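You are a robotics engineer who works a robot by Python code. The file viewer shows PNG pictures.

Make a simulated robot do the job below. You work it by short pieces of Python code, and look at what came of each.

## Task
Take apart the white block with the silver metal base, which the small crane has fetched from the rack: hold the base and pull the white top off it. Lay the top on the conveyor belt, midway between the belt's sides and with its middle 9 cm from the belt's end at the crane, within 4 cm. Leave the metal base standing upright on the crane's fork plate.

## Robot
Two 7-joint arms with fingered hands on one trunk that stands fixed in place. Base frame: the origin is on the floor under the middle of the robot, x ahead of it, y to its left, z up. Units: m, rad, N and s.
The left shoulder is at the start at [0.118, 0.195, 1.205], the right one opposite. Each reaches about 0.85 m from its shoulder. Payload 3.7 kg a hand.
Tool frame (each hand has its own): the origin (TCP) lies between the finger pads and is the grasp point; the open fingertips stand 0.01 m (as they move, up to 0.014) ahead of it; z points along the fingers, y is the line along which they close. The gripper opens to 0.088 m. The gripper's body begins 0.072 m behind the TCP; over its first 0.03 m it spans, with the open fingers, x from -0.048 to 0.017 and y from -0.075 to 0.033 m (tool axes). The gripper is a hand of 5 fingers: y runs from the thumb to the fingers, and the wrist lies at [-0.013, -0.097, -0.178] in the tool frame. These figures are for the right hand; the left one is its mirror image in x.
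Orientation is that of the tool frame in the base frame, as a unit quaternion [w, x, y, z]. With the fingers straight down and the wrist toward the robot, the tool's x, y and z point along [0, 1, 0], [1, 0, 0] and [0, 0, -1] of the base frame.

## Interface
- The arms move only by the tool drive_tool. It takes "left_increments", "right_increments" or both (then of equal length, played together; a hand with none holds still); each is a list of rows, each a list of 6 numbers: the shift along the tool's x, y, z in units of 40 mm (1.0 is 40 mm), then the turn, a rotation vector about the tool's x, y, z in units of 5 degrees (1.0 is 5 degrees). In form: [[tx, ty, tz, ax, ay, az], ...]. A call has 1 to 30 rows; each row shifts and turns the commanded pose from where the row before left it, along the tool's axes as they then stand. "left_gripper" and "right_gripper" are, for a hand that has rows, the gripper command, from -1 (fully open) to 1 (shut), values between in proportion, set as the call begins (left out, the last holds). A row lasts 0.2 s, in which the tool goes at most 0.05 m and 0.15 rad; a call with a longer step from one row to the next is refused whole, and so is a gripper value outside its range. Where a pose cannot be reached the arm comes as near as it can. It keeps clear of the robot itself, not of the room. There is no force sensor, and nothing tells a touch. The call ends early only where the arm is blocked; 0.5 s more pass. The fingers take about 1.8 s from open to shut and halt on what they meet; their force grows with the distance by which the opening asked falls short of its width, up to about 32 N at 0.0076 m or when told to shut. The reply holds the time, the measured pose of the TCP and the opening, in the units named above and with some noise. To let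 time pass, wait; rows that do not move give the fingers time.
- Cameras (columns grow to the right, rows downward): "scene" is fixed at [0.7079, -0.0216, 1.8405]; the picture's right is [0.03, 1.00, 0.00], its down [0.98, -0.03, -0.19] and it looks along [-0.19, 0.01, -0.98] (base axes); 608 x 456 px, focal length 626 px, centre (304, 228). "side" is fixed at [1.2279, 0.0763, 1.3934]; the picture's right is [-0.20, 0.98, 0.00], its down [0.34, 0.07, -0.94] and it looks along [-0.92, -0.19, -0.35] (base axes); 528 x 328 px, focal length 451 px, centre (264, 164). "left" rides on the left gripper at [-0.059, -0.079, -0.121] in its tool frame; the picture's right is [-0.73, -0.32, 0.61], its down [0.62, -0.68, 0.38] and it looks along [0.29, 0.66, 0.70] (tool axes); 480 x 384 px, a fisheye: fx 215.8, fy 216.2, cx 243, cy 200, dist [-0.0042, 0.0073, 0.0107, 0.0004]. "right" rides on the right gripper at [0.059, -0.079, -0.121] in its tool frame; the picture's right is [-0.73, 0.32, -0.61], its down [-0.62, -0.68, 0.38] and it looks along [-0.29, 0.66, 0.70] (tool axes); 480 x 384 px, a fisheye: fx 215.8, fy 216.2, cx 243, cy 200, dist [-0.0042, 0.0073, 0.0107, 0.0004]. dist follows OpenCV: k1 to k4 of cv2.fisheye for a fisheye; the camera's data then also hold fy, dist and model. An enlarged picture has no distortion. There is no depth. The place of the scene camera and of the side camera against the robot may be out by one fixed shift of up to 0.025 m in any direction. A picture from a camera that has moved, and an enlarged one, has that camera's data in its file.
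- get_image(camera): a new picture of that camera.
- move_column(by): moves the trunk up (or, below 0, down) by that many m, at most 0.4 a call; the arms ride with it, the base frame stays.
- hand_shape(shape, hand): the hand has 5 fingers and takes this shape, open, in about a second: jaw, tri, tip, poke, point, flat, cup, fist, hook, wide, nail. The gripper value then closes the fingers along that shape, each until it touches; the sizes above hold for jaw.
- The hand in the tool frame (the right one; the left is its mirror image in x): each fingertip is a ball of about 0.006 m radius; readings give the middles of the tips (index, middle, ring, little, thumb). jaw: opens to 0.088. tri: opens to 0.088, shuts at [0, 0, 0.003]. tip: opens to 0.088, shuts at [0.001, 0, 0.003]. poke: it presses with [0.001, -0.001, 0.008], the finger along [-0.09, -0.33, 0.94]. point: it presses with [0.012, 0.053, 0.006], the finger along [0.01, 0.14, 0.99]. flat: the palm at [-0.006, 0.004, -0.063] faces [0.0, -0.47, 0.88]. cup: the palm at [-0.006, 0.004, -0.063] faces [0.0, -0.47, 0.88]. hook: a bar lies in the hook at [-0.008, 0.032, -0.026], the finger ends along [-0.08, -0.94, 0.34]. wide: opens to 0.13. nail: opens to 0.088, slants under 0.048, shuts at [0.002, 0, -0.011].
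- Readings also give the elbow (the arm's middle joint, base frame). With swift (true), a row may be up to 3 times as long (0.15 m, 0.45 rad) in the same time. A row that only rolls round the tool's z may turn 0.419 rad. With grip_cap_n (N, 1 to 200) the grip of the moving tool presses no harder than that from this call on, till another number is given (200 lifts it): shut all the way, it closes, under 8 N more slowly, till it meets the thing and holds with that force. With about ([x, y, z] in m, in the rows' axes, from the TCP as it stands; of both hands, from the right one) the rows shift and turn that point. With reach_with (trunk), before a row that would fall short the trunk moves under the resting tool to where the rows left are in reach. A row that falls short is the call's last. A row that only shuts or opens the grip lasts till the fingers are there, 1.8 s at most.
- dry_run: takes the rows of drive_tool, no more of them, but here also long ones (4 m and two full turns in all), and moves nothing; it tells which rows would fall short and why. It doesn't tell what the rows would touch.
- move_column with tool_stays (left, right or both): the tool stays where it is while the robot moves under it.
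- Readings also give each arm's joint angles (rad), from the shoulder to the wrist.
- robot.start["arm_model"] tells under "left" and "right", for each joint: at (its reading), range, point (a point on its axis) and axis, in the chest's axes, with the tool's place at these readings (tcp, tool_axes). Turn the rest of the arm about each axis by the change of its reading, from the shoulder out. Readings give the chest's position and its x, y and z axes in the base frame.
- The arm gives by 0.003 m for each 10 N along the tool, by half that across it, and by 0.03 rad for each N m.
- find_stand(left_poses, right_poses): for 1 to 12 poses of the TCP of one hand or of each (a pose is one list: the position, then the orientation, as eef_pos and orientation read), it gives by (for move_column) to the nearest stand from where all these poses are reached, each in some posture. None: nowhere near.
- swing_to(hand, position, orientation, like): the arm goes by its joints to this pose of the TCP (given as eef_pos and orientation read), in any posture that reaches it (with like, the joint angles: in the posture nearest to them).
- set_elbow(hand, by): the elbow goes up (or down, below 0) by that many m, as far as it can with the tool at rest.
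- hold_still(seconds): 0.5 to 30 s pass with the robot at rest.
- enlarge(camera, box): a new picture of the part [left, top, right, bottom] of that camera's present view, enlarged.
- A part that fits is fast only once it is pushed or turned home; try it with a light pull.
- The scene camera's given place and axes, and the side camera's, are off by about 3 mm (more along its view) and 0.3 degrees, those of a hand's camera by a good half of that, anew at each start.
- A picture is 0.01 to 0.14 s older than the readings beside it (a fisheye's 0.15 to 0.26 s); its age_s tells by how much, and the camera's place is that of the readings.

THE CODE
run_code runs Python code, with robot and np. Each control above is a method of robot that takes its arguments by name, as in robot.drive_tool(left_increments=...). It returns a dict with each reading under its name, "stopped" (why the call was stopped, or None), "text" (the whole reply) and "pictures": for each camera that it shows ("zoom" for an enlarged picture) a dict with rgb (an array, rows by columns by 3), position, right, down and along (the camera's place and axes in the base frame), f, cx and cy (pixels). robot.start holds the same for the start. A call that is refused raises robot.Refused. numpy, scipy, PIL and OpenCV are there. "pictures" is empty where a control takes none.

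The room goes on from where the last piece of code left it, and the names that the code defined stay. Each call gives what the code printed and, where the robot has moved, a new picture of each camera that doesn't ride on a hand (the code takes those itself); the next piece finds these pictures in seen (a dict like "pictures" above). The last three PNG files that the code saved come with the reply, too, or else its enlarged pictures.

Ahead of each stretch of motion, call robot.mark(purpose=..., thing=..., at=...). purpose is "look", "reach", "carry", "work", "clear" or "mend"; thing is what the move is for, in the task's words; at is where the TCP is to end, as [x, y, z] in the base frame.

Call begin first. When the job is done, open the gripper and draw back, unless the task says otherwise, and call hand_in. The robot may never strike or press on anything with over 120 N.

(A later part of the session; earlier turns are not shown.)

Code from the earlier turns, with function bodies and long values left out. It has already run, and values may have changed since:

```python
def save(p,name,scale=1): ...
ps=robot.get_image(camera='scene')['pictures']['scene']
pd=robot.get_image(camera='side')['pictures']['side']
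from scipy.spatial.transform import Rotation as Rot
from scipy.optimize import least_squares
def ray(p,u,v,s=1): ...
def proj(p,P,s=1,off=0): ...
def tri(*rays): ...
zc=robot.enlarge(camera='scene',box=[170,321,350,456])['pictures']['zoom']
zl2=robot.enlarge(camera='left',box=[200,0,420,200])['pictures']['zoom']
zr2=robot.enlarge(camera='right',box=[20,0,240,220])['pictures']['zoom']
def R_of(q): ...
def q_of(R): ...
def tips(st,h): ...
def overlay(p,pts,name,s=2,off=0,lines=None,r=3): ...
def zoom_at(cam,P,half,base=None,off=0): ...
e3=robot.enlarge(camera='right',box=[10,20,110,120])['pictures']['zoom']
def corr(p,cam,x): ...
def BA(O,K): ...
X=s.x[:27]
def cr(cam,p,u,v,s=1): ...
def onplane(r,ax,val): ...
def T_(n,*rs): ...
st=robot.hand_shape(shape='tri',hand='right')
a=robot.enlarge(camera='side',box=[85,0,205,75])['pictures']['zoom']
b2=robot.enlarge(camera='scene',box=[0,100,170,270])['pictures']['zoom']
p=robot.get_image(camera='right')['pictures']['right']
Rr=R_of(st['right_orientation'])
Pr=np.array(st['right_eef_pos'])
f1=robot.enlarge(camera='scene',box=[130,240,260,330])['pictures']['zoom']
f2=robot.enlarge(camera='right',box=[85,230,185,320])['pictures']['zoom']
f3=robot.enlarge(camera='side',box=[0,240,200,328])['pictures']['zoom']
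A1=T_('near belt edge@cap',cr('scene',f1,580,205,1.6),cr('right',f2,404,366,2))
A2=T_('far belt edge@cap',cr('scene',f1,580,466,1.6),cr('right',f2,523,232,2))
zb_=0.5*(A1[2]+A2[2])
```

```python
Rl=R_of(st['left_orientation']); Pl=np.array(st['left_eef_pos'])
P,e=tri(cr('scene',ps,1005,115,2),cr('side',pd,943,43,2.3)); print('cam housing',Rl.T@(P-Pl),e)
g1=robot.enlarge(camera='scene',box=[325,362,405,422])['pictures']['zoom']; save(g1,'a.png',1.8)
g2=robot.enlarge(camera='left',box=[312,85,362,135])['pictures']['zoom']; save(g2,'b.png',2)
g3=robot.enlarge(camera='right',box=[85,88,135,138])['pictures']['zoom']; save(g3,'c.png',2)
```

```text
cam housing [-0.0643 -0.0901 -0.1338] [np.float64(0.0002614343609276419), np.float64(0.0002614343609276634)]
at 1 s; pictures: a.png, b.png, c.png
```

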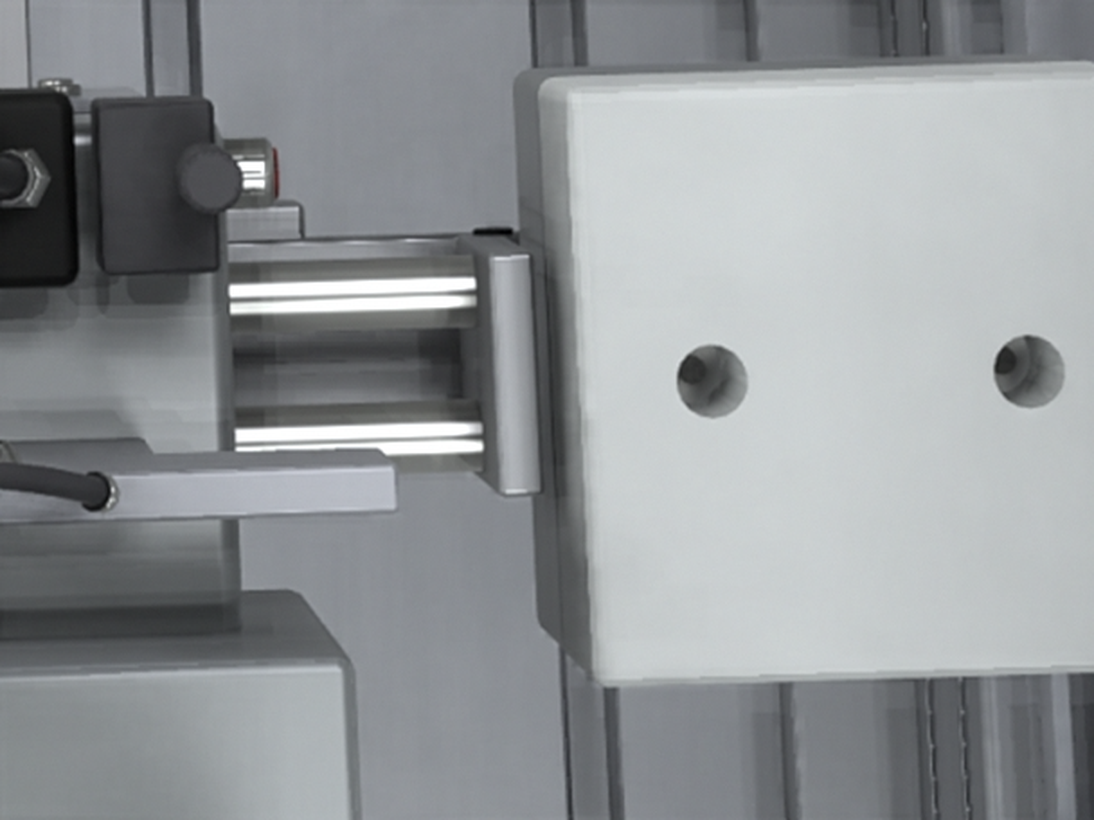

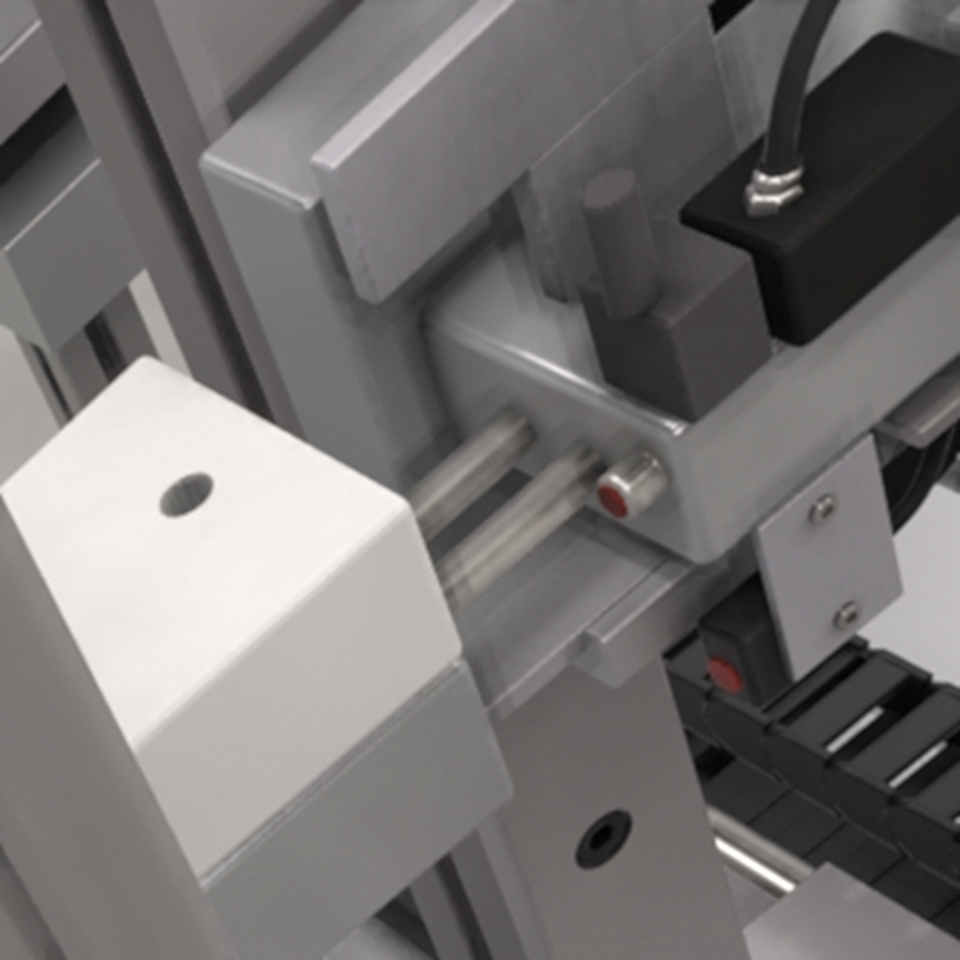

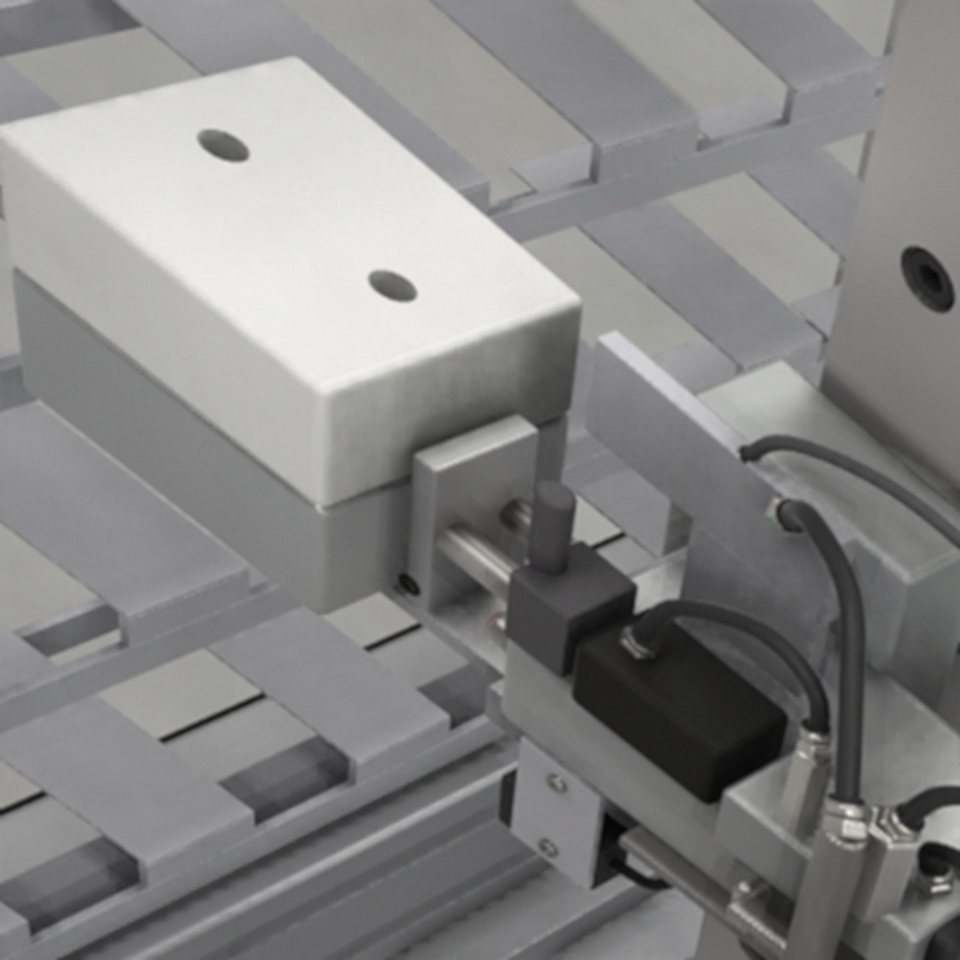

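```python
T_('bracket near top',cr('scene',g1,394,468,1.8),cr('left',g2,325,168,2),cr('right',g3,597,340,2))
T_('bracket far top',cr('scene',g1,396,510,1.8),cr('left',g2,310,158,2),cr('right',g3,614,331,2))
T_('bracket near bot',cr('left',g2,375,305,2),cr('right',g3,587,432,2))
T_('carr far top',cr('scene',g1,348,662,1.8),cr('left',g2,306,207,2))
T_('slide near top',cr('left',g2,680,432,2),cr('right',g3,503,645,2))
T_('slide near bot',cr('left',g2,706,565,2),cr('right',g3,505,718,2))
T_('sensor2',cr('left',g2,725,676,2),cr('right',g3,503,800,2))
T_('plate screw',cr('left',g2,846,614,2),cr('right',g3,547,848,2))
T_('seam near r',cr('left',g2,461,657,2),cr('right',g3,324,508,2))
T_('bot near r',cr('left',g2,513,791,2),cr('right',g3,325,613,2))
T_('top near r',cr('left',g2,406,499,2),cr('right',g3,322,390,2))
BOX={
'pusher':([.7335,.0515,1.064],[.753,.055,1.094]),
'fork':([.7325,.03,1.059],[.7535,.10,1.064]),
'rods':([.735,.03,1.074],[.752,.052,1.083]),
'slide':([.720,-.09,1.062],[.77,.031,1.090]),
'sensor':([.723,.03,1.079],[.7295,.0348,1.086]),
'rail':([.7295,.0,1.052],[.757,.038,1.061]),
'sens2':([.718,.005,1.03],[.735,.026,1.06]),
'knobblk':([.719,-.035,1.09],[.734,.029,1.106]),
'knob':([.7225,.024,1.10],[.728,.0295,1.119]),
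'bracket':([.7465,-.0,1.107],[.751,.0405,1.127]),
'cables':([.707,-.10,1.06],[.77,.016,1.142]),
'carr':([.768,-.01,1.04],[.80,.038,1.114]),
'mast':([.784,-.002,0.82],[.83,.038,1.45]),
'duct':([.755,-.11,0.9],[.79,-.06,1.345]),
'tie':([.775,-.11,1.32],[.79,.0,1.345]),
'post1':([.5745,.132,0.8],[.595,.153,1.284]),
'post2':([.635,.129,0.8],[.656,.150,1.284]),
'pscrew1':([.641,.124,1.105],[.649,.13,1.124]),
'pscrew2':([.641,.124,1.028],[.649,.13,1.047]),
'topbar':([.575,.129,1.26],[1.1,.153,1.284]),
'frame':([.626,.15,0.8],[1.1,.198,1.284]),
'bar1':([.635,.127,1.181],[1.1,.19,1.201]),
'bar2':([.635,.127,1.101],[1.1,.19,1.124]),
'bar3':([.635,.127,1.024],[1.1,.19,1.048]),
'bar4':([.635,.127,0.80],[1.1,.19,0.972]),
'table':([.54,-.2,0.5],[1.1,.2,0.87]),
'gbox':([.66,-.08,0.8],[.72,.04,0.91]),
'table2':([.25,-.9,0.5],[1.0,-.19,0.80]),
'stand':([.64,-.27,0.8],[.85,-.22,0.912]),
}
BLK={'top':([.719,.057,1.0868],[.767,.1043,1.1105]),'base':([.719,.057,1.064],[.767,.1043,1.0868])}
def seg(a,b,r0,r1,n=5):
    t=np.linspace(0,1,n)[:,None]; return np.hstack([np.array(a)*(1-t)+np.array(b)*t,r0*(1-t)+r1*t])
def hand_pts(h,w,shape='tri'):
    d=(0.087-w)/2
    parts={}
    def fing(n,pts,rs):
        parts[n]=np.vstack([seg(pts[i],pts[i+1],rs[i],rs[i+1],5) for i in range(len(pts)-1)])
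    fing('index',[[.0094,.0245,-.068],[.008,.038-.5*d,-.0316+.1*d],[.0072,.0443-.8*d,-.0115+.1*d],[.007 if shape=='tri' else .001,.049-d,.003]],[.009,.008,.007,.006])
    if shape=='tri':
        fing('middle',[[-.0087,.027,-.0687],[-.008,.0524-.45*d,-.0357+.3*d],[-.008,.054-.8*d,-.0109+.15*d],[-.0073,.0495-d,.003]],[.009,.008,.007,.006])
    else:
        fing('middle',[[-.0087,.027,-.0687],[-.009,.026,-.027],[-.009,.002,-.027],[-.009,-.005,-.04]],[.009,.008,.007,.006])
    fing('ring',[[-.028,.021,-.0695],[-.029,.021,-.031],[-.024,-.001,-.030],[-.0215,-.007,-.043]],[.009,.008,.007,.006])
    fing('little',[[-.043,.013,-.070],[-.043,.014,-.037],[-.036,-.002,-.035],[-.031,-.007,-.046]],[.008,.007,.006,.0055])
    fing('thumb',[[0,-.04,-.085],[0,-.04+.2*d,-.055],[0,-.0463+.7*d,-.0162],[0,-.0505+d,.002]],[.017,.016,.008,.0065])
    parts['palm']=np.vstack([seg([x,.018,-.075],[x*.6-.005,-.035,-.10],.014,.02) for x in(.005,-.012,-.035)])
    parts['flange']=seg([-.013,-.05,-.116],[-.013,-.07,-.142],.032,.037,3)
    parts['wrist']=np.array([[-.013,-.097,-.178,.055]])
    parts['cam']=np.vstack([[[.0643,-.09,-.1338,.019]],seg([.01,-.06,-.13],[.06,-.088,-.133],.006,.006)])
    if h=='left':
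        for k in parts: parts[k]=parts[k]*[-1,1,1,1]
    return parts
def world(parts,P,R): return {k:np.hstack([v[:,:3]@R.T+P,v[:,3:]]) for k,v in parts.items()}
def boxd(S,lo,hi):
    q=np.maximum(np.array(lo)-S[:,:3],S[:,:3]-np.array(hi))
    return (np.linalg.norm(np.maximum(q,0),axis=1)+np.minimum(q.max(1),0)-S[:,3]).min()
def clear(W,boxes=BOX,n=4):
    return sorted([(round(float(boxd(S,*b)),4),k,kb) for k,S in W.items() for kb,b in boxes.items()])[:n]
def hh(W1,W2,n=3):
    return sorted([(round(float((np.linalg.norm(A[:,None,:3]-B[None,:,:3],axis=2)-A[:,None,3]-B[None,:,3]).min()),4),a,b) for a,A in W1.items() for b,B in W2.items()])[:n]
RD=np.array([[0,1,0],[1,0,0],[0,0,-1.]]).T
RH=np.array([[0,0,-1],[0,1,0],[1,0,0.]]).T
def E(ax,deg): return Rot.from_euler(ax,deg,degrees=True).as_matrix()
for sh in('tri','tip'):
  for w in(.047,.058):
    print('L',sh,w,clear(world(hand_pts('left',w,sh),np.array([.7235,.0806,1.0755]),RH),n=6))
best=[]
for th in range(0,31,4):
  for ps_ in range(0,31,5):
    for pit in(-8,0,8):
      R=E('z',ps_)@E('y',pit)@E('x',th)@RD
      for y in(.081,.085,.089):
        P=np.array([.743,y,1.104])
        W=world(hand_pts('right',.062),P,R)
        best.append((clear(W,n=2),th,ps_,pit,y))
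best.sort(key=lambda t:-t[0][0][0])
for b_ in best[:25]: print(b_)
```

```text
bracket near top [0.7483 0.0401 1.1262] 0.0004
bracket far top [0.7514 0.0401 1.1265] 0.0001
bracket near bot [0.7486 0.04   1.1072] 0.0001
carr far top [0.7642 0.0366 1.1117] 0.0003
slide near top [0.7207 0.0279 1.088 ] 0.0008
slide near bot [0.7228 0.0283 1.0677] 0.0001
sensor2 [0.7245 0.028  1.0469] 0.0009
plate screw [0.7198 0.0167 1.0488] 0.0002
seam near r [0.7202 0.0571 1.0857] 0.0004
bot near r [0.7204 0.0569 1.0624] 0.0005
top near r [0.7195 0.057  1.1101] 0.0001
L tri 0.047 [(0.0016, 'thumb', 'pusher'), (0.003, 'thumb', 'rods'), (0.0065, 'middle', 'fork'), (0.007, 'thumb', 'fork'), (0.0085, 'thumb', 'sensor'), (0.0105, 'middle', 'post2')]
L tri 0.058 [(0.003, 'thumb', 'rods'), (0.0037, 'thumb', 'sensor'), (0.0041, 'thumb', 'pusher'), (0.0067, 'thumb', 'slide'), (0.007, 'thumb', 'fork'), (0.0098, 'middle', 'post2')]
L tip 0.047 [(0.0016, 'thumb', 'pusher'), (0.003, 'thumb', 'rods'), (0.007, 'thumb', 'fork'), (0.0085, 'thumb', 'sensor'), (0.0109, 'index', 'fork'), (0.0113, 'thumb', 'slide')]
L tip 0.058 [(0.003, 'thumb', 'rods'), (0.0037, 'thumb', 'sensor'), (0.0041, 'thumb', 'pusher'), (0.0067, 'thumb', 'slide'), (0.007, 'thumb', 'fork'), (0.0099, 'thumb', 'rail')]
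([(0.0102, 'index', 'bar2'), (0.0113, 'little', 'bracket')], 0, 25, -8, 0.089)
([(0.0102, 'little', 'mast'), (0.0114, 'index', 'bar2')], 0, 30, 0, 0.085)
([(0.0096, 'little', 'bracket'), (0.0115, 'little', 'mast')], 0, 30, -8, 0.085)
([(0.0086, 'cam', 'post2'), (0.0086, 'little', 'mast')], 0, 30, 8, 0.081)
([(0.0085, 'little', 'bracket'), (0.012, 'little', 'mast')], 0, 25, -8, 0.085)
([(0.0083, 'little', 'bracket'), (0.0101, 'index', 'bar2')], 4, 25, -8, 0.089)
([(0.008, 'little', 'mast'), (0.0094, 'cam', 'post2')], 4, 25, 0, 0.089)
([(0.0077, 'index', 'bar2'), (0.0124, 'little', 'bracket')], 0, 30, -8, 0.089)
([(0.0077, 'palm', 'mast'), (0.0087, 'little', 'mast')], 4, 30, 8, 0.085)
([(0.0075, 'little', 'bracket'), (0.0095, 'cam', 'post2')], 4, 20, -8, 0.089)
([(0.0075, 'index', 'bar2'), (0.0099, 'little', 'bracket')], 4, 30, -8, 0.089)
([(0.0075, 'index', 'bar2'), (0.0092, 'little', 'mast')], 4, 30, 0, 0.089)
([(0.0074, 'little', 'bracket'), (0.0087, 'little', 'mast')], 0, 30, -8, 0.081)
([(0.0074, 'index', 'bar2'), (0.0104, 'cam', 'post2')], 0, 30, 0, 0.089)
([(0.0072, 'little', 'bracket'), (0.0075, 'palm', 'mast')], 4, 30, -8, 0.085)
([(0.0072, 'index', 'bar2'), (0.0085, 'cam', 'post2')], 4, 30, 8, 0.089)
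([(0.0068, 'little', 'mast'), (0.0091, 'palm', 'mast')], 0, 30, 0, 0.081)
([(0.0066, 'little', 'mast'), (0.0073, 'palm', 'mast')], 0, 25, 0, 0.081)
([(0.0065, 'cam', 'post2'), (0.0081, 'little', 'bracket')], 0, 20, -8, 0.085)
([(0.0065, 'little', 'bracket'), (0.0098, 'little', 'mast')], 0, 25, -8, 0.081)
([(0.0062, 'little', 'bracket'), (0.0098, 'cam', 'post2')], 0, 20, -8, 0.081)
([(0.0061, 'palm', 'mast'), (0.0079, 'index', 'bar2')], 8, 30, 8, 0.089)
([(0.0057, 'little', 'mast'), (0.0057, 'palm', 'mast')], 8, 30, -8, 0.089)
([(0.0056, 'little', 'bracket'), (0.0059, 'palm', 'mast')], 8, 25, -8, 0.089)
([(0.0055, 'little', 'bracket'), (0.008, 'palm', 'mast')], 4, 25, -8, 0.085)
at 1 s; pictures: none, as the robot has not moved
```

```python
BOX['bracket']=([.748,-.0,1.107],[.7517,.0403,1.1265]); BOX['slide']=([.7205,-.09,1.066],[.765,.029,1.089]); BOX['carr']=([.764,-.01,1.04],[.785,.037,1.113])
from scipy.optimize import differential_evolution
def contacts(P,R):
    out=[]
    for t,sg in(([.007,0,.003],1),([-.0073,0,.003],1),([0,0,.002],-1)):
        p0=P+R@np.array(t); d=R[:,1]
        xx=.743+sg*(.024+.006)
        out.append(p0+d*(xx-p0[0])/d[0])
    return np.array(out)
HP=hand_pts('right',.062); Sall=np.vstack(list(HP.values()))
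keys=['bracket','knob','carr','mast','post2','topbar','bar1','bar2','cables','pusher','knobblk']
def minclear(P,R):
    S=np.hstack([Sall[:,:3]@R.T+P,Sall[:,3:]])
    return min(boxd(S,*BOX[k]) for k in keys)
def mk(x): return np.array([.743,x[3],x[4]]),E('z',x[1])@E('y',x[2])@E('x',x[0])@RD
for amax in(5,10,15,20,25):
    def cost(x):
        P,R=mk(x); C=contacts(P,R)
        l=0.5*(C[0]+C[1])-C[2]; ang=np.degrees(np.arctan2(np.hypot(l[1],l[2]),.048))
        pen=max(0,ang-amax)*0.002+np.maximum(0,C[:,2]-1.104).sum()*3+np.maximum(0,1.093-C[:,2]).sum()*3+np.maximum(0,C[:,1]-.0985).sum()*3
        return -minclear(P,R)+pen
    r=differential_evolution(cost,[(0,30),(0,30),(-12,8),(.075,.095),(1.095,1.11)],seed=0,maxiter=40,popsize=10,polish=False)
    P,R=mk(r.x); print(amax,r.x,clear(world(HP,P,R),n=4)); print(contacts(P,R).round(4).tolist())
```

```text
5 [10.8863  3.7492  0.2646  0.0774  1.1058] [(0.0006, 'cam', 'post2'), (0.0006, 'little', 'bracket'), (0.0006, 'ring', 'bracket'), (0.0032, 'cam', 'topbar')]
[[0.773, 0.0868, 1.104], [0.773, 0.0728, 1.1013], [0.713, 0.0758, 1.1039]]
10 [ 8.6613  7.9762 -0.0895  0.077   1.1059] [(0.0025, 'cam', 'post2'), (0.0025, 'little', 'bracket'), (0.0025, 'ring', 'bracket'), (0.0029, 'palm', 'mast')]
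[[0.773, 0.0887, 1.104], [0.773, 0.0744, 1.1018], [0.713, 0.0731, 1.1038]]
15 [ 5.336  12.017  -2.6767  0.0759  1.1048] [(0.0037, 'cam', 'post2'), (0.0037, 'little', 'bracket'), (0.0037, 'ring', 'bracket'), (0.004, 'palm', 'mast')]
[[0.773, 0.0897, 1.104], [0.773, 0.0751, 1.1025], [0.713, 0.0697, 1.1014]]
20 [ 2.0117 15.9749 -4.2597  0.0754  1.1042] [(0.0052, 'cam', 'post2'), (0.0052, 'little', 'bracket'), (0.0052, 'palm', 'mast'), (0.0052, 'ring', 'bracket')]
[[0.773, 0.0914, 1.104], [0.773, 0.0765, 1.1032], [0.713, 0.0669, 1.0999]]
25 [ 0.0366 20.3313 -4.2116  0.0785  1.1044] [(0.0069, 'little', 'bracket'), (0.0069, 'palm', 'mast'), (0.0071, 'cam', 'post2'), (0.009, 'little', 'mast')]
[[0.773, 0.0971, 1.1039], [0.773, 0.0818, 1.1035], [0.713, 0.0674, 1.1]]
at 1 s; pictures: none, as the robot has not moved
```

```python
B2=dict(BOX); B2['bar2']=([.635,.127,1.101],[1.1,.13,1.112]); 
for i in range(4): B2['tab%d'%i]=([.649+.054*i,.127,1.11],[.674+.054*i,.19,1.123])
for sh in('tri','tip'):
  for phi in(15,25,35,45,55):
    for be in (0,6):
      R=E('x',be)@E('y',-phi)@E('z',90)@RD
      for x in(.728,.738):
        P=np.array([x,.0806,1.103]); W=world(hand_pts('right',.057,sh),P,R)
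        WL=world(hand_pts('left',.047),np.array([.7235,.0806,1.0755]),E('y',-15)@RH)
        print(sh,phi,be,x,clear(W,B2,3),hh(W,WL,1))
print()
for th in(15,25,35):
    R=E('x',th)@RD; print('left T1',th,clear(world(hand_pts('left',.064),np.array([.743,.0806,1.102]),R),B2,3))
```

```text
tri 15 0 0.728 [(-0.0036, 'middle', 'tab1'), (-0.0024, 'middle', 'bar2'), (0.0043, 'thumb', 'pusher')] [(0.0043, 'index', 'index')]
tri 15 0 0.738 [(-0.0024, 'middle', 'bar2'), (0.003, 'thumb', 'pusher'), (0.0049, 'thumb', 'bracket')] [(0.0057, 'index', 'index')]
tri 15 6 0.728 [(-0.0005, 'middle', 'tab1'), (0.001, 'middle', 'bar2'), (0.002, 'thumb', 'pusher')] [(0.0077, 'index', 'index')]
tri 15 6 0.738 [(0.0004, 'thumb', 'pusher'), (0.001, 'middle', 'bar2'), (0.0017, 'wrist', 'duct')] [(0.0089, 'index', 'index')]
tri 25 0 0.728 [(-0.0046, 'middle', 'tab1'), (-0.0021, 'middle', 'bar2'), (0.0042, 'thumb', 'pusher')] [(0.0032, 'index', 'index')]
tri 25 0 0.738 [(-0.0021, 'middle', 'bar2'), (0.0016, 'middle', 'tab1'), (0.0031, 'thumb', 'pusher')] [(0.0053, 'index', 'index')]
tri 25 6 0.728 [(-0.0016, 'middle', 'tab1'), (0.0015, 'middle', 'bar2'), (0.0019, 'thumb', 'pusher')] [(0.0067, 'index', 'index')]
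tri 25 6 0.738 [(0.0005, 'thumb', 'pusher'), (0.0015, 'middle', 'bar2'), (0.0032, 'thumb', 'knob')] [(0.0084, 'index', 'index')]
tri 35 0 0.728 [(-0.0048, 'middle', 'tab1'), (-0.0019, 'middle', 'bar2'), (0.0042, 'thumb', 'pusher')] [(0.0024, 'index', 'index')]
tri 35 0 0.738 [(-0.0019, 'middle', 'bar2'), (-0.0017, 'middle', 'tab1'), (0.0033, 'thumb', 'pusher')] [(0.0052, 'index', 'index')]
tri 35 6 0.728 [(-0.0018, 'middle', 'tab1'), (0.0018, 'thumb', 'pusher'), (0.0019, 'middle', 'bar2')] [(0.0059, 'index', 'index')]
tri 35 6 0.738 [(0.0006, 'thumb', 'pusher'), (0.0015, 'middle', 'tab1'), (0.0019, 'middle', 'bar2')] [(0.0083, 'index', 'index')]
tri 45 0 0.728 [(-0.0049, 'middle', 'tab1'), (-0.0018, 'middle', 'bar2'), (0.0042, 'thumb', 'pusher')] [(0.0018, 'index', 'index')]
tri 45 0 0.738 [(-0.0045, 'middle', 'tab1'), (-0.0018, 'middle', 'bar2'), (0.0034, 'thumb', 'pusher')] [(0.0054, 'index', 'index')]
tri 45 6 0.728 [(-0.0019, 'middle', 'tab1'), (0.0018, 'thumb', 'pusher'), (0.0021, 'middle', 'bar2')] [(0.0031, 'cam', 'cam')]
tri 45 6 0.738 [(-0.0009, 'middle', 'tab1'), (0.0007, 'thumb', 'pusher'), (0.0021, 'middle', 'bar2')] [(0.0066, 'cam', 'cam')]
tri 55 0 0.728 [(-0.0057, 'middle', 'tab1'), (-0.0019, 'middle', 'bar2'), (0.0043, 'thumb', 'pusher')] [(-0.0136, 'cam', 'cam')]
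tri 55 0 0.738 [(-0.0057, 'middle', 'tab1'), (-0.0019, 'middle', 'bar2'), (0.0036, 'thumb', 'pusher')] [(-0.0102, 'cam', 'cam')]
tri 55 6 0.728 [(-0.0022, 'middle', 'tab1'), (0.0018, 'thumb', 'pusher'), (0.002, 'middle', 'bar2')] [(-0.0228, 'cam', 'cam')]
tri 55 6 0.738 [(-0.0022, 'middle', 'tab1'), (0.0009, 'thumb', 'pusher'), (0.002, 'middle', 'bar2')] [(-0.0178, 'cam', 'cam')]
tip 15 0 0.728 [(0.0043, 'thumb', 'pusher'), (0.0065, 'index', 'bar2'), (0.0071, 'index', 'tab1')] [(0.0058, 'index', 'index')]
tip 15 0 0.738 [(0.003, 'thumb', 'pusher'), (0.0049, 'thumb', 'bracket'), (0.0065, 'index', 'bar2')] [(0.01, 'index', 'index')]
tip 15 6 0.728 [(0.002, 'thumb', 'pusher'), (0.0036, 'thumb', 'knob'), (0.0063, 'index', 'bar2')] [(0.0091, 'thumb', 'thumb')]
tip 15 6 0.738 [(0.0004, 'thumb', 'pusher'), (0.0017, 'wrist', 'duct'), (0.004, 'thumb', 'knob')] [(0.0125, 'thumb', 'thumb')]
tip 25 0 0.728 [(0.0042, 'thumb', 'pusher'), (0.0065, 'index', 'bar2'), (0.0071, 'index', 'tab1')] [(0.0059, 'index', 'index')]
tip 25 0 0.738 [(0.0031, 'thumb', 'pusher'), (0.0053, 'thumb', 'bracket'), (0.0065, 'index', 'bar2')] [(0.0103, 'index', 'index')]
tip 25 6 0.728 [(0.0019, 'thumb', 'pusher'), (0.0043, 'thumb', 'knob'), (0.0063, 'index', 'bar2')] [(0.0092, 'thumb', 'thumb')]
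tip 25 6 0.738 [(0.0005, 'thumb', 'pusher'), (0.0032, 'thumb', 'knob'), (0.0063, 'index', 'bar2')] [(0.0127, 'thumb', 'thumb')]
tip 35 0 0.728 [(0.0042, 'thumb', 'pusher'), (0.0064, 'index', 'bar2'), (0.0073, 'index', 'tab1')] [(0.0062, 'index', 'index')]
tip 35 0 0.738 [(0.0033, 'thumb', 'pusher'), (0.005, 'thumb', 'bracket'), (0.0059, 'thumb', 'knob')] [(0.0099, 'index', 'index')]
tip 35 6 0.728 [(0.0018, 'thumb', 'pusher'), (0.0061, 'thumb', 'knob'), (0.0063, 'index', 'bar2')] [(0.0094, 'thumb', 'thumb')]
tip 35 6 0.738 [(0.0006, 'thumb', 'pusher'), (0.003, 'thumb', 'knob'), (0.0063, 'index', 'bar2')] [(0.013, 'index', 'index')]
tip 45 0 0.728 [(0.0042, 'thumb', 'pusher'), (0.0064, 'index', 'bar2'), (0.0074, 'index', 'tab1')] [(0.0065, 'index', 'index')]
tip 45 0 0.738 [(0.0034, 'thumb', 'pusher'), (0.0047, 'thumb', 'bracket'), (0.0054, 'thumb', 'knob')] [(0.0088, 'index', 'index')]
tip 45 6 0.728 [(0.0018, 'thumb', 'pusher'), (0.0063, 'index', 'bar2'), (0.0073, 'thumb', 'knob')] [(0.0031, 'cam', 'cam')]
tip 45 6 0.738 [(0.0007, 'thumb', 'pusher'), (0.0036, 'thumb', 'knob'), (0.0063, 'index', 'bar2')] [(0.0066, 'cam', 'cam')]
tip 55 0 0.728 [(0.0043, 'thumb', 'pusher'), (0.0064, 'index', 'bar2'), (0.0076, 'index', 'tab1')] [(-0.0136, 'cam', 'cam')]
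tip 55 0 0.738 [(0.0036, 'thumb', 'pusher'), (0.0044, 'thumb', 'bracket'), (0.0061, 'thumb', 'knob')] [(-0.0102, 'cam', 'cam')]
tip 55 6 0.728 [(0.0018, 'thumb', 'pusher'), (0.0063, 'index', 'bar2'), (0.0077, 'index', 'tab1')] [(-0.0228, 'cam', 'cam')]
tip 55 6 0.738 [(0.0009, 'thumb', 'pusher'), (0.0048, 'thumb', 'knob'), (0.0063, 'index', 'bar2')] [(-0.0178, 'cam', 'cam')]

left T1 15 [(0.0139, 'index', 'mast'), (0.0147, 'little', 'bar1'), (0.0154, 'palm', 'mast')]
left T1 25 [(0.0083, 'index', 'mast'), (0.0099, 'palm', 'mast'), (0.0166, 'middle', 'mast')]
left T1 35 [(0.0059, 'index', 'mast'), (0.0084, 'middle', 'mast'), (0.009, 'palm', 'mast')]
at 1 s; pictures: none, as the robot has not moved
```

```python
AM=robot.start['arm_model']
def chest(st): return np.array(st['chest position']),np.array(st['chest axes']).T
def FK(h,q,st):
    m=AM[h]; c0,C=chest(st); Rm=np.eye(3); t=np.zeros(3); pts=[];axs=[]
    for i in range(7):
        p=np.array(m['point'][i]); a=np.array(m['axis'][i]); a=a/np.linalg.norm(a)
        pts.append(c0+C@(Rm@p+t)); axs.append(C@Rm@a)
        Ri=Rot.from_rotvec(a*(q[i]-m['at'][i])).as_matrix()
        t=Rm@(p-Ri@p)+t; Rm=Rm@Ri
    return c0+C@(Rm@np.array(m['tcp'])+t),C@Rm@np.array(m['tool_axes']).T,np.array(pts),np.array(axs)
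def IK(h,q,P,R,st,it=25):
    q=np.array(q,float); lim=np.array(AM[h]['range'])
    for _ in range(it):
        p,r,pts,axs=FK(h,q,st)
        e=np.concatenate([P-p,0.2*Rot.from_matrix(R@r.T).as_rotvec()])
        if np.linalg.norm(e)<2e-4: break
        J=np.vstack([np.cross(axs,p-pts).T,0.2*axs.T]); w=np.ones(7)
        for _2 in range(2):
            Jw=J*w; dq=w*(Jw.T@np.linalg.solve(Jw@Jw.T+1e-5*np.eye(6),e))
            w=np.where(((q+dq>lim[:,1])|(q+dq<lim[:,0])),0.02,w)
        q=np.clip(q+dq,lim[:,0],lim[:,1])
    return q,np.linalg.norm(e)
def arm_pts(h,q,st):
    _,_,pts,_=FK(h,q,st)
    return {'upper':seg(pts[1],pts[3],.06,.06,8),'fore':seg(pts[3],pts[5],.06,.052,10)}
from scipy.interpolate import CubicSpline,PchipInterpolator
from scipy.spatial.transform import Slerp,RotationSpline
def path(ts,Ps,Rs,n,ease=True):
    ts=np.array(ts,float); u=np.arange(1,n+1)/n
    if ease: u=0.5*u+0.5*(u*u*(3-2*u))
    pp=PchipInterpolator(ts,np.array(Ps))(u)
    rv=np.array([Rot.from_matrix(Rs[0].T@R).as_rotvec() for R in Rs])
    rr=Rot.from_rotvec(PchipInterpolator(ts,rv)(u)).as_matrix()
    return [(p,Rs[0]@r) for p,r in zip(pp,rr)]
def rows(P,R,poses):
    out=[]
    for p,r in poses:
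        out.append([float(x) for x in np.concatenate([R.T@(p-P)/0.04,np.degrees(Rot.from_matrix(R.T@r).as_rotvec())/5])]); P,R=p,r
    return out
def pose(st,h): return np.array(st[h+'_eef_pos']),R_of(st[h+'_orientation'])
def maxstep(rw): rw=np.array(rw); return np.linalg.norm(rw[:,:3],axis=1).max()*.04,np.radians(np.linalg.norm(rw[:,3:],axis=1).max()*5)
def check(st,pl_,pr_,wl=.06,wr=.064,every=1,boxes=None):
    boxes=boxes or BOX
    q={h:st[h+'_joint angles'] for h in('left','right')}
    n=len(pl_ or pr_)
    for i in range(n):
        W={};s=''
        for h,pp,w in(('left',pl_,wl),('right',pr_,wr)):
            P,R=pp[i] if pp else pose(st,h)
            q[h],e=IK(h,q[h],P,R,st); W[h]=world(hand_pts(h,w),P,R); A=arm_pts(h,q[h],st)
            if pp: s+=f" {h[0]} {P.round(3)} e{e:.3f} el{A['fore'][0,:3].round(2)} q6 {q[h][5]:.2f} {clear(W[h],boxes,1)[0]} {clear(A,boxes,1)[0]}"
            W[h].update(A)
        if i%every==0 or i==n-1: print(i,s,hh(W['left'],W['right'],1)[0])
    return q
print(FK('left',st['left_joint angles'],st)[0],FK('left',st['left_joint angles'],st)[2][3])
PL0,RL0=pose(st,'left'); PR0,RR0=pose(st,'right')
RLg=RH.copy()
RRg=E('z',16)@E('y',-4)@E('x',2)@RD
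def sl(Ra,Rb,t): return Ra@Rot.from_rotvec(t*Rot.from_matrix(Ra.T@Rb).as_rotvec()).as_matrix()
pL=path([0,.2,.45,.7,1],[PL0,[.485,.212,1.20],[.47,.11,1.13],[.54,.058,1.085],[.665,.062,1.0755]],[RL0,sl(RL0,RLg,.15),sl(RL0,RLg,.52),sl(RL0,RLg,.87),RLg],24)
pR=path([0,.4,1],[PR0,[.575,-.17,1.29],[.635,-.03,1.225]],[RR0,sl(RR0,RRg,.3),RRg],24)
q=check(st,pL,pR); print(q)
rl=rows(PL0,RL0,pL); rr=rows(PR0,RR0,pR); print(maxstep(rl),maxstep(rr))
print(robot.dry_run(left_increments=rl,right_increments=rr)['text'])
```

```text
[0.5561 0.2196 1.222 ] [0.362  0.4222 1.1773]
0  l [0.545 0.22  1.222] e0.000 el[0.36 0.43 1.18] q6 -2.01 (0.039, 'middle', 'frame') (0.1382, 'fore', 'post1') r [ 0.558 -0.216  1.308] e0.000 el[ 0.36 -0.42  1.26] q6 2.00 (0.1805, 'middle', 'duct') (0.2951, 'fore', 'duct') (0.27, 'upper', 'upper')
1  l [0.532 0.22  1.22 ] e0.000 el[0.35 0.44 1.17] q6 -2.01 (0.0509, 'middle', 'frame') (0.148, 'fore', 'post1') r [ 0.559 -0.214  1.307] e0.000 el[ 0.37 -0.42  1.26] q6 2.00 (0.1783, 'middle', 'duct') (0.2936, 'fore', 'duct') (0.27, 'upper', 'upper')
2  l [0.518 0.219 1.216] e0.000 el[0.34 0.44 1.17] q6 -2.00 (0.0582, 'index', 'post1') (0.1595, 'fore', 'post1') r [ 0.56  -0.211  1.306] e0.000 el[ 0.37 -0.41  1.26] q6 2.00 (0.1756, 'middle', 'duct') (0.2916, 'fore', 'duct') (0.27, 'upper', 'upper')
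3  l [0.504 0.217 1.212] e0.000 el[0.33 0.45 1.16] q6 -1.99 (0.0636, 'index', 'post1') (0.172, 'fore', 'post1') r [ 0.561 -0.207  1.305] e0.000 el[ 0.37 -0.41  1.26] q6 1.99 (0.1722, 'middle', 'duct') (0.2892, 'fore', 'duct') (0.27, 'upper', 'upper')
4  l [0.492 0.215 1.206] e0.000 el[0.32 0.46 1.16] q6 -1.97 (0.0695, 'index', 'post1') (0.1839, 'fore', 'post1') r [ 0.563 -0.203  1.303] e0.000 el[ 0.37 -0.41  1.26] q6 1.98 (0.1682, 'middle', 'duct') (0.2861, 'fore', 'duct') (0.27, 'upper', 'upper')
5  l [0.485 0.212 1.199] e0.000 el[0.31 0.46 1.15] q6 -1.94 (0.0735, 'index', 'post1') (0.1932, 'fore', 'post1') r [ 0.564 -0.198  1.301] e0.000 el[ 0.37 -0.41  1.26] q6 1.97 (0.1636, 'middle', 'duct') (0.2826, 'fore', 'duct') (0.27, 'upper', 'upper')
6  l [0.48  0.202 1.19 ] e0.001 el[0.3  0.47 1.14] q6 -1.91 (0.0719, 'index', 'post1') (0.1993, 'fore', 'post1') r [ 0.567 -0.192  1.299] e0.000 el[ 0.37 -0.41  1.26] q6 1.97 (0.1584, 'middle', 'duct') (0.2785, 'fore', 'duct') (0.27, 'upper', 'upper')
7  l [0.476 0.182 1.176] e0.030 el[0.29 0.48 1.17] q6 -1.80 (0.0667, 'index', 'post1') (0.1842, 'fore', 'post1') r [ 0.569 -0.185  1.296] e0.000 el[ 0.38 -0.4   1.25] q6 1.95 (0.1527, 'middle', 'duct') (0.2739, 'fore', 'duct') (0.2696, 'cam', 'cam')
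8  l [0.473 0.156 1.16 ] e0.064 el[0.29 0.48 1.25] q6 -1.65 (0.0641, 'index', 'post1') (0.1671, 'fore', 'post1') r [ 0.572 -0.178  1.293] e0.000 el[ 0.38 -0.4   1.25] q6 1.94 (0.1466, 'middle', 'duct') (0.2688, 'fore', 'duct') (0.2579, 'cam', 'cam')
9  l [0.471 0.13  1.144] e0.091 el[0.3  0.42 1.37] q6 -1.55 (0.0674, 'index', 'post1') (0.1623, 'fore', 'post1') r [ 0.575 -0.171  1.29 ] e0.000 el[ 0.38 -0.4   1.25] q6 1.93 (0.1402, 'middle', 'duct') (0.2634, 'fore', 'duct') (0.2469, 'fore', 'cam')
10  l [0.47  0.111 1.13 ] e0.086 el[0.37 0.37 1.34] q6 -1.90 (0.0712, 'index', 'post1') (0.1646, 'fore', 'post1') r [ 0.578 -0.162  1.287] e0.000 el[ 0.39 -0.39  1.25] q6 1.92 (0.1335, 'middle', 'duct') (0.2576, 'fore', 'duct') (0.2322, 'wrist', 'upper')
11  l [0.475 0.096 1.119] e0.065 el[0.4  0.36 1.28] q6 -2.01 (0.0712, 'index', 'post1') (0.1567, 'fore', 'post1') r [ 0.582 -0.153  1.283] e0.000 el[ 0.39 -0.39  1.25] q6 1.90 (0.1265, 'middle', 'duct') (0.2511, 'fore', 'duct') (0.2093, 'wrist', 'upper')
12  l [0.487 0.081 1.107] e0.054 el[0.41 0.36 1.22] q6 -2.01 (0.0657, 'index', 'post1') (0.1561, 'fore', 'post1') r [ 0.586 -0.143  1.279] e0.000 el[ 0.39 -0.38  1.25] q6 1.88 (0.1194, 'middle', 'duct') (0.2441, 'fore', 'duct') (0.1936, 'wrist', 'upper')
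13  l [0.505 0.069 1.097] e0.074 el[0.41 0.35 1.25] q6 -2.01 (0.0576, 'index', 'post1') (0.1534, 'fore', 'post1') r [ 0.59  -0.133  1.274] e0.000 el[ 0.4  -0.38  1.24] q6 1.87 (0.1124, 'middle', 'duct') (0.2367, 'fore', 'duct') (0.1877, 'wrist', 'upper')
14  l [0.524 0.061 1.089] e0.100 el[0.41 0.35 1.25] q6 -2.01 (0.0485, 'middle', 'post1') (0.1452, 'fore', 'post1') r [ 0.595 -0.121  1.269] e0.000 el[ 0.4  -0.37  1.24] q6 1.85 (0.106, 'middle', 'duct') (0.229, 'fore', 'duct') (0.1869, 'wrist', 'upper')
15  l [0.541 0.058 1.085] e0.118 el[0.41 0.35 1.25] q6 -2.01 (0.0391, 'middle', 'post1') (0.1335, 'fore', 'post1') r [ 0.6   -0.11   1.263] e0.000 el[ 0.41 -0.36  1.24] q6 1.83 (0.1005, 'middle', 'duct') (0.2213, 'fore', 'duct') (0.1846, 'cam', 'thumb')
16  l [0.558 0.058 1.082] e0.131 el[0.41 0.35 1.25] q6 -2.01 (0.0291, 'middle', 'post1') (0.1232, 'fore', 'post1') r [ 0.605 -0.099  1.258] e0.000 el[ 0.41 -0.36  1.24] q6 1.81 (0.0956, 'middle', 'duct') (0.2137, 'fore', 'duct') (0.1694, 'cam', 'thumb')
17  l [0.575 0.058 1.08 ] e0.144 el[0.41 0.35 1.25] q6 -2.01 (0.023, 'middle', 'post1') (0.1109, 'fore', 'post1') r [ 0.61  -0.087  1.252] e0.000 el[ 0.41 -0.35  1.23] q6 1.78 (0.0907, 'middle', 'duct') (0.2063, 'fore', 'duct') (0.154, 'cam', 'thumb')
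18  l [0.592 0.058 1.079] e0.156 el[0.41 0.35 1.25] q6 -2.01 (0.0193, 'middle', 'post1') (0.0987, 'fore', 'post1') r [ 0.615 -0.076  1.247] e0.000 el[ 0.42 -0.34  1.23] q6 1.76 (0.0859, 'middle', 'duct') (0.1995, 'fore', 'duct') (0.1388, 'cam', 'thumb')
19  l [0.609 0.059 1.077] e0.167 el[0.41 0.35 1.25] q6 -2.01 (0.0176, 'middle', 'post1') (0.0855, 'fore', 'post1') r [ 0.62  -0.065  1.242] e0.000 el[ 0.42 -0.33  1.23] q6 1.74 (0.0812, 'middle', 'duct') (0.1932, 'fore', 'duct') (0.1243, 'cam', 'thumb')
20  l [0.625 0.059 1.076] e0.176 el[0.41 0.35 1.25] q6 -2.01 (0.0176, 'middle', 'post1') (0.0734, 'fore', 'post1') r [ 0.624 -0.055  1.237] e0.000 el[ 0.43 -0.33  1.23] q6 1.72 (0.0772, 'middle', 'duct') (0.1873, 'fore', 'duct') (0.1108, 'cam', 'thumb')
21  l [0.64  0.06  1.076] e0.183 el[0.41 0.35 1.25] q6 -2.01 (0.0186, 'middle', 'post2') (0.0625, 'fore', 'post1') r [ 0.628 -0.045  1.232] e0.000 el[ 0.43 -0.32  1.23] q6 1.71 (0.0747, 'middle', 'duct') (0.182, 'fore', 'duct') (0.0988, 'cam', 'thumb')
22  l [0.654 0.061 1.076] e0.189 el[0.41 0.35 1.25] q6 -2.01 (0.0156, 'middle', 'post2') (0.053, 'fore', 'post1') r [ 0.632 -0.037  1.228] e0.000 el[ 0.43 -0.32  1.22] q6 1.69 (0.0737, 'middle', 'duct') (0.1773, 'fore', 'duct') (0.0883, 'cam', 'thumb')
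23  l [0.665 0.062 1.076] e0.193 el[0.41 0.35 1.25] q6 -2.01 (0.0127, 'middle', 'post2') (0.0453, 'fore', 'post1') r [ 0.635 -0.03   1.225] e0.000 el[ 0.43 -0.31  1.22] q6 1.67 (0.0736, 'middle', 'duct') (0.1733, 'fore', 'duct') (0.0797, 'cam', 'thumb')
{'left': array([-1.1519,  2.5656,  1.3438,  1.9913, -0.0082, -2.0071,  3.002 ]), 'right': array([ 1.8032,  0.4299, -0.9757,  1.6798, -2.0641,  1.6746, -2.3416])}
(np.float64(0.03047235033448349), np.float64(0.17802228210213994)) (np.float64(0.013721581515471287), np.float64(0.016730775258538423))
left hand would fall short: row 8, 9, 10, 11, 12, 13, 14, 15, 16, 17, 18, 19, 20, 21, 22, 23, 24 (row 8: joint 4 at its end (1 is at the shoulder); short by 0.026 m and 0.14 rad; another posture of the arm reaches the last pose; with reach_with the robot looks for a place from which the rows are in reach)
left fingertips at the last pose, as now bent (base frame): [[0.665, 0.111, 1.08], [0.666, 0.112, 1.066], [0.663, 0.112, 1.052], [0.647, 0.11, 1.039], [0.664, 0.012, 1.075]]
right fingertips at the last pose, as now bent (base frame): [[0.678, -0.01, 1.226], [0.683, -0.023, 1.225], [0.63, -0.055, 1.266], [0.633, -0.064, 1.27], [0.586, -0.044, 1.22]]
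at 1 s; pictures: scene, side
```

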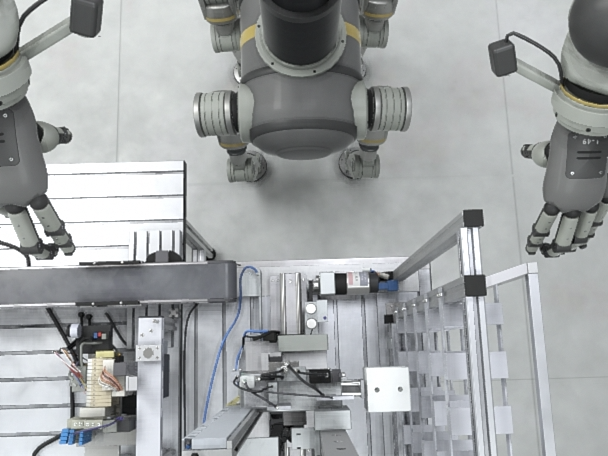

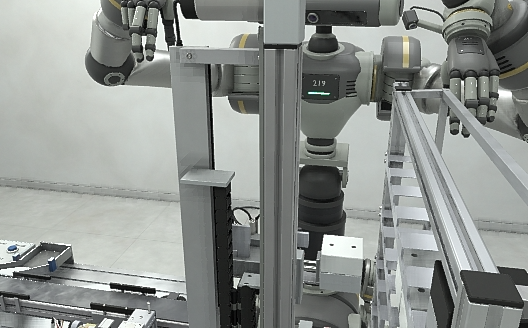

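```python
rng=np.random.default_rng(0); lim=np.array(AM['left']['range'])
sol=[]
for i in range(150):
    q0=rng.uniform(lim[:,0],lim[:,1]); q,e=IK('left',q0,np.array([.7235,.0806,1.0755]),RH,st,60)
    if e<1e-3: sol.append(q)
sol.sort(key=lambda q:np.linalg.norm(q-st['left_joint angles']))
for q in sol[:14]:
    A=arm_pts('left',q,st); print(q.round(2),A['fore'][0,:3].round(3),clear(A,BOX,1))
_,_,pts,_=FK('left',st['left_joint angles'],st); print(np.linalg.norm(pts[3]-pts[1]),np.linalg.norm(pts[5]-pts[3]))
```

```text
[ 1.07  0.19 -1.01  1.57 -0.79 -1.69  2.85] [0.377 0.233 0.996] [(0.0524, 'fore', 'post1')]
[ 1.05  0.18 -0.98  1.57 -0.81 -1.67  2.84] [0.373 0.229 0.991] [(0.0542, 'fore', 'post1')]
[ 1.04  0.17 -0.96  1.57 -0.83 -1.66  2.82] [0.371 0.226 0.987] [(0.0555, 'fore', 'post1')]
[ 0.96  0.11 -0.84  1.57 -0.94 -1.57  2.75] [0.355 0.207 0.969] [(0.0635, 'fore', 'post1')]
[ 0.9   0.05 -0.75  1.57 -1.02 -1.5   2.7 ] [0.343 0.191 0.957] [(0.0702, 'fore', 'post1')]
[ 0.85 -0.01 -0.66  1.57 -1.1  -1.42  2.66] [0.33  0.172 0.947] [(0.0774, 'fore', 'post1')]
[ 0.82 -0.04 -0.62  1.57 -1.13 -1.39  2.64] [0.325 0.163 0.943] [(0.0797, 'fore', 'post1')]
[ 0.7  -0.29 -0.34  1.57 -1.38 -1.1   2.55] [0.286 0.091 0.935] [(0.0951, 'fore', 'post1')]
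[ 0.67 -0.36 -0.26  1.57 -1.45 -1.02  2.53] [0.276 0.069 0.938] [(0.0978, 'fore', 'post1')]
[ 0.66 -0.4  -0.23  1.57 -1.48 -0.98  2.53] [0.273 0.06  0.94 ] [(0.0989, 'fore', 'post1')]
[ 0.66 -0.4  -0.22  1.57 -1.49 -0.98  2.53] [0.272 0.059 0.941] [(0.099, 'fore', 'post1')]
[ 0.66 -0.4  -0.22  1.57  1.65  0.98 -0.62] [0.272 0.059 0.941] [(0.099, 'fore', 'post1')]
[ 0.66 -0.4  -0.23  1.57  1.66  0.98 -0.62] [0.273 0.059 0.941] [(0.0989, 'fore', 'post1')]
[ 0.66 -0.4  -0.23  1.57  1.66  0.98 -0.62] [0.273 0.059 0.941] [(0.0989, 'fore', 'post1')]
0.3341827417802965 0.3086165412554884
at 1 s; pictures: none, as the robot has not moved
```

```python
from scipy.optimize import minimize
from math import comb
qs=np.array(st['left_joint angles']); qs[5]=-2.0
Ppre=np.array([.66,.058,1.0755])
qg,e=IK('left',np.array([0.9,0.05,-0.75,1.57,-1.02,-1.5,2.7]),Ppre,RH,st,60); print(qg,e)
HL=np.vstack(list(hand_pts('left',.075).values()))[::2]
kk=['post1','post2','frame','topbar','bar2','bar3','table']
def bez(C,u): n=len(C)-1; return sum(comb(n,i)*u**i*(1-u)**(n-i)*C[i] for i in range(n+1))
U=np.linspace(0,1,19)
def res(x):
    C=[qs,x[:7],x[7:14],x[14:],qg]; r=[];Ps=[];Q=[]
    for u in U:
        q=bez(C,u); P,R,pts,_=FK('left',q,st); Ps.append(P);Q.append(q)
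        S=np.hstack([HL[:,:3]@R.T+P,HL[:,3:]])
        want=0.04 if u<0.7 else 0.04-(u-.7)/.3*0.024
        r.append(30*max(0,want-min(boxd(S,*BOX[k]) for k in kk)))
        r+=list(3*np.maximum(0,q-(lim[:,1]-.2))); r+=list(3*np.maximum(0,(lim[:,0]+min(.25,u))-q))
    Ps=np.array(Ps);Q=np.array(Q)
    return np.concatenate([r,np.diff(Ps,axis=0).ravel()*6,np.diff(Ps,2,axis=0).ravel()*15,np.diff(Q,axis=0).ravel()*.5])
x0=np.concatenate([qs+(qg-qs)*t for t in(.25,.5,.75)])
o=least_squares(res,x0,max_nfev=40)
C=[qs,o.x[:7],o.x[7:14],o.x[14:],qg]
for u in U:
    q=bez(C,u);P,R,pts,_=FK('left',q,st); print(round(u,2),q.round(2),P.round(3),R[:,2].round(2),pts[5].round(2),clear(world(hand_pts('left',.075),P,R),BOX,1))
```

```text
[ 0.7984  0.0446 -0.8207  1.7615 -1.1001 -1.624   2.6264] 7.50384259287603e-05
0.0 [ 1.59  0.8  -0.61  2.01  1.14 -2.    0.83] [0.557 0.218 1.223] [ 0.01 -0.01 -1.  ] [0.46 0.23 1.4 ] [(0.0226, 'index', 'frame')]
0.06 [ 1.46  0.85 -0.57  2.15  0.87 -1.94  0.86] [0.572 0.24  1.208] [ 0.2   0.06 -0.98] [0.44 0.23 1.36] [(0.036, 'index', 'frame')]
0.11 [ 1.33  0.85 -0.56  2.24  0.55 -1.89  0.88] [0.588 0.253 1.196] [ 0.38  0.16 -0.91] [0.43 0.22 1.32] [(0.0441, 'index', 'frame')]
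0.17 [ 1.2   0.81 -0.58  2.3   0.21 -1.84  0.88] [0.6   0.258 1.185] [ 0.52  0.26 -0.81] [0.43 0.2  1.28] [(0.0449, 'index', 'frame')]
0.22 [ 1.07  0.75 -0.6   2.33 -0.14 -1.8   0.88] [0.603 0.257 1.175] [ 0.62  0.36 -0.7 ] [0.43 0.18 1.23] [(0.0432, 'index', 'frame')]
0.28 [ 0.96  0.67 -0.65  2.34 -0.48 -1.77  0.89] [0.597 0.25  1.164] [ 0.67  0.45 -0.59] [0.42 0.15 1.19] [(0.0421, 'index', 'frame')]
0.33 [ 0.86  0.58 -0.7   2.34 -0.79 -1.75  0.91] [0.583 0.237 1.152] [ 0.7   0.52 -0.49] [0.41 0.13 1.15] [(0.0434, 'index', 'frame')]
0.39 [ 0.77  0.49 -0.75  2.32 -1.06 -1.73  0.94] [0.565 0.219 1.14 ] [ 0.71  0.57 -0.4 ] [0.4  0.1  1.12] [(0.0425, 'index', 'post1')]
0.44 [ 0.71  0.41 -0.81  2.29 -1.27 -1.72  0.98] [0.547 0.197 1.13 ] [ 0.72  0.6  -0.34] [0.39 0.07 1.1 ] [(0.0391, 'thumb', 'post1')]
0.5 [ 0.67  0.33 -0.86  2.25 -1.44 -1.72  1.05] [0.532 0.172 1.122] [ 0.74  0.6  -0.29] [0.38 0.04 1.08] [(0.0386, 'index', 'post1')]
0.56 [ 0.64  0.27 -0.91  2.21 -1.54 -1.72  1.15] [0.523 0.147 1.116] [ 0.78  0.58 -0.25] [0.38 0.02 1.07] [(0.0391, 'index', 'post1')]
0.61 [ 0.64  0.22 -0.96  2.17 -1.59 -1.73  1.26] [0.52  0.122 1.11 ] [ 0.82  0.52 -0.23] [ 0.37 -0.01  1.06] [(0.0433, 'index', 'post1')]
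0.67 [ 0.65  0.18 -0.99  2.13 -1.59 -1.74  1.4 ] [0.526 0.099 1.105] [ 0.87  0.45 -0.21] [ 0.37 -0.02  1.05] [(0.0418, 'index', 'post1')]
0.72 [ 0.67  0.16 -1.    2.08 -1.54 -1.74  1.57] [0.538 0.079 1.1  ] [ 0.92  0.35 -0.2 ] [ 0.38 -0.03  1.05] [(0.0382, 'middle', 'post1')]
0.78 [ 0.7   0.14 -1.01  2.03 -1.46 -1.74  1.75] [0.557 0.064 1.094] [ 0.95  0.25 -0.18] [ 0.39 -0.04  1.05] [(0.0308, 'middle', 'post1')]
0.83 [ 0.74  0.13 -0.99  1.97 -1.35 -1.74  1.96] [0.58  0.054 1.089] [ 0.98  0.15 -0.16] [ 0.41 -0.04  1.05] [(0.0282, 'middle', 'post1')]
0.89 [ 0.77  0.11 -0.96  1.91 -1.25 -1.72  2.17] [0.606 0.05  1.085] [ 0.99  0.06 -0.13] [ 0.43 -0.04  1.06] [(0.0274, 'middle', 'post1')]
0.94 [ 0.79  0.09 -0.9   1.84 -1.15 -1.68  2.4 ] [0.634 0.052 1.081] [ 1.    0.01 -0.07] [ 0.45 -0.04  1.06] [(0.0227, 'middle', 'post1')]
1.0 [ 0.8   0.04 -0.82  1.76 -1.1  -1.62  2.63] [0.66  0.058 1.076] [ 1. -0.  0.] [ 0.48 -0.04  1.06] [(0.0139, 'middle', 'post2')]
at 1 s; pictures: none, as the robot has not moved
```

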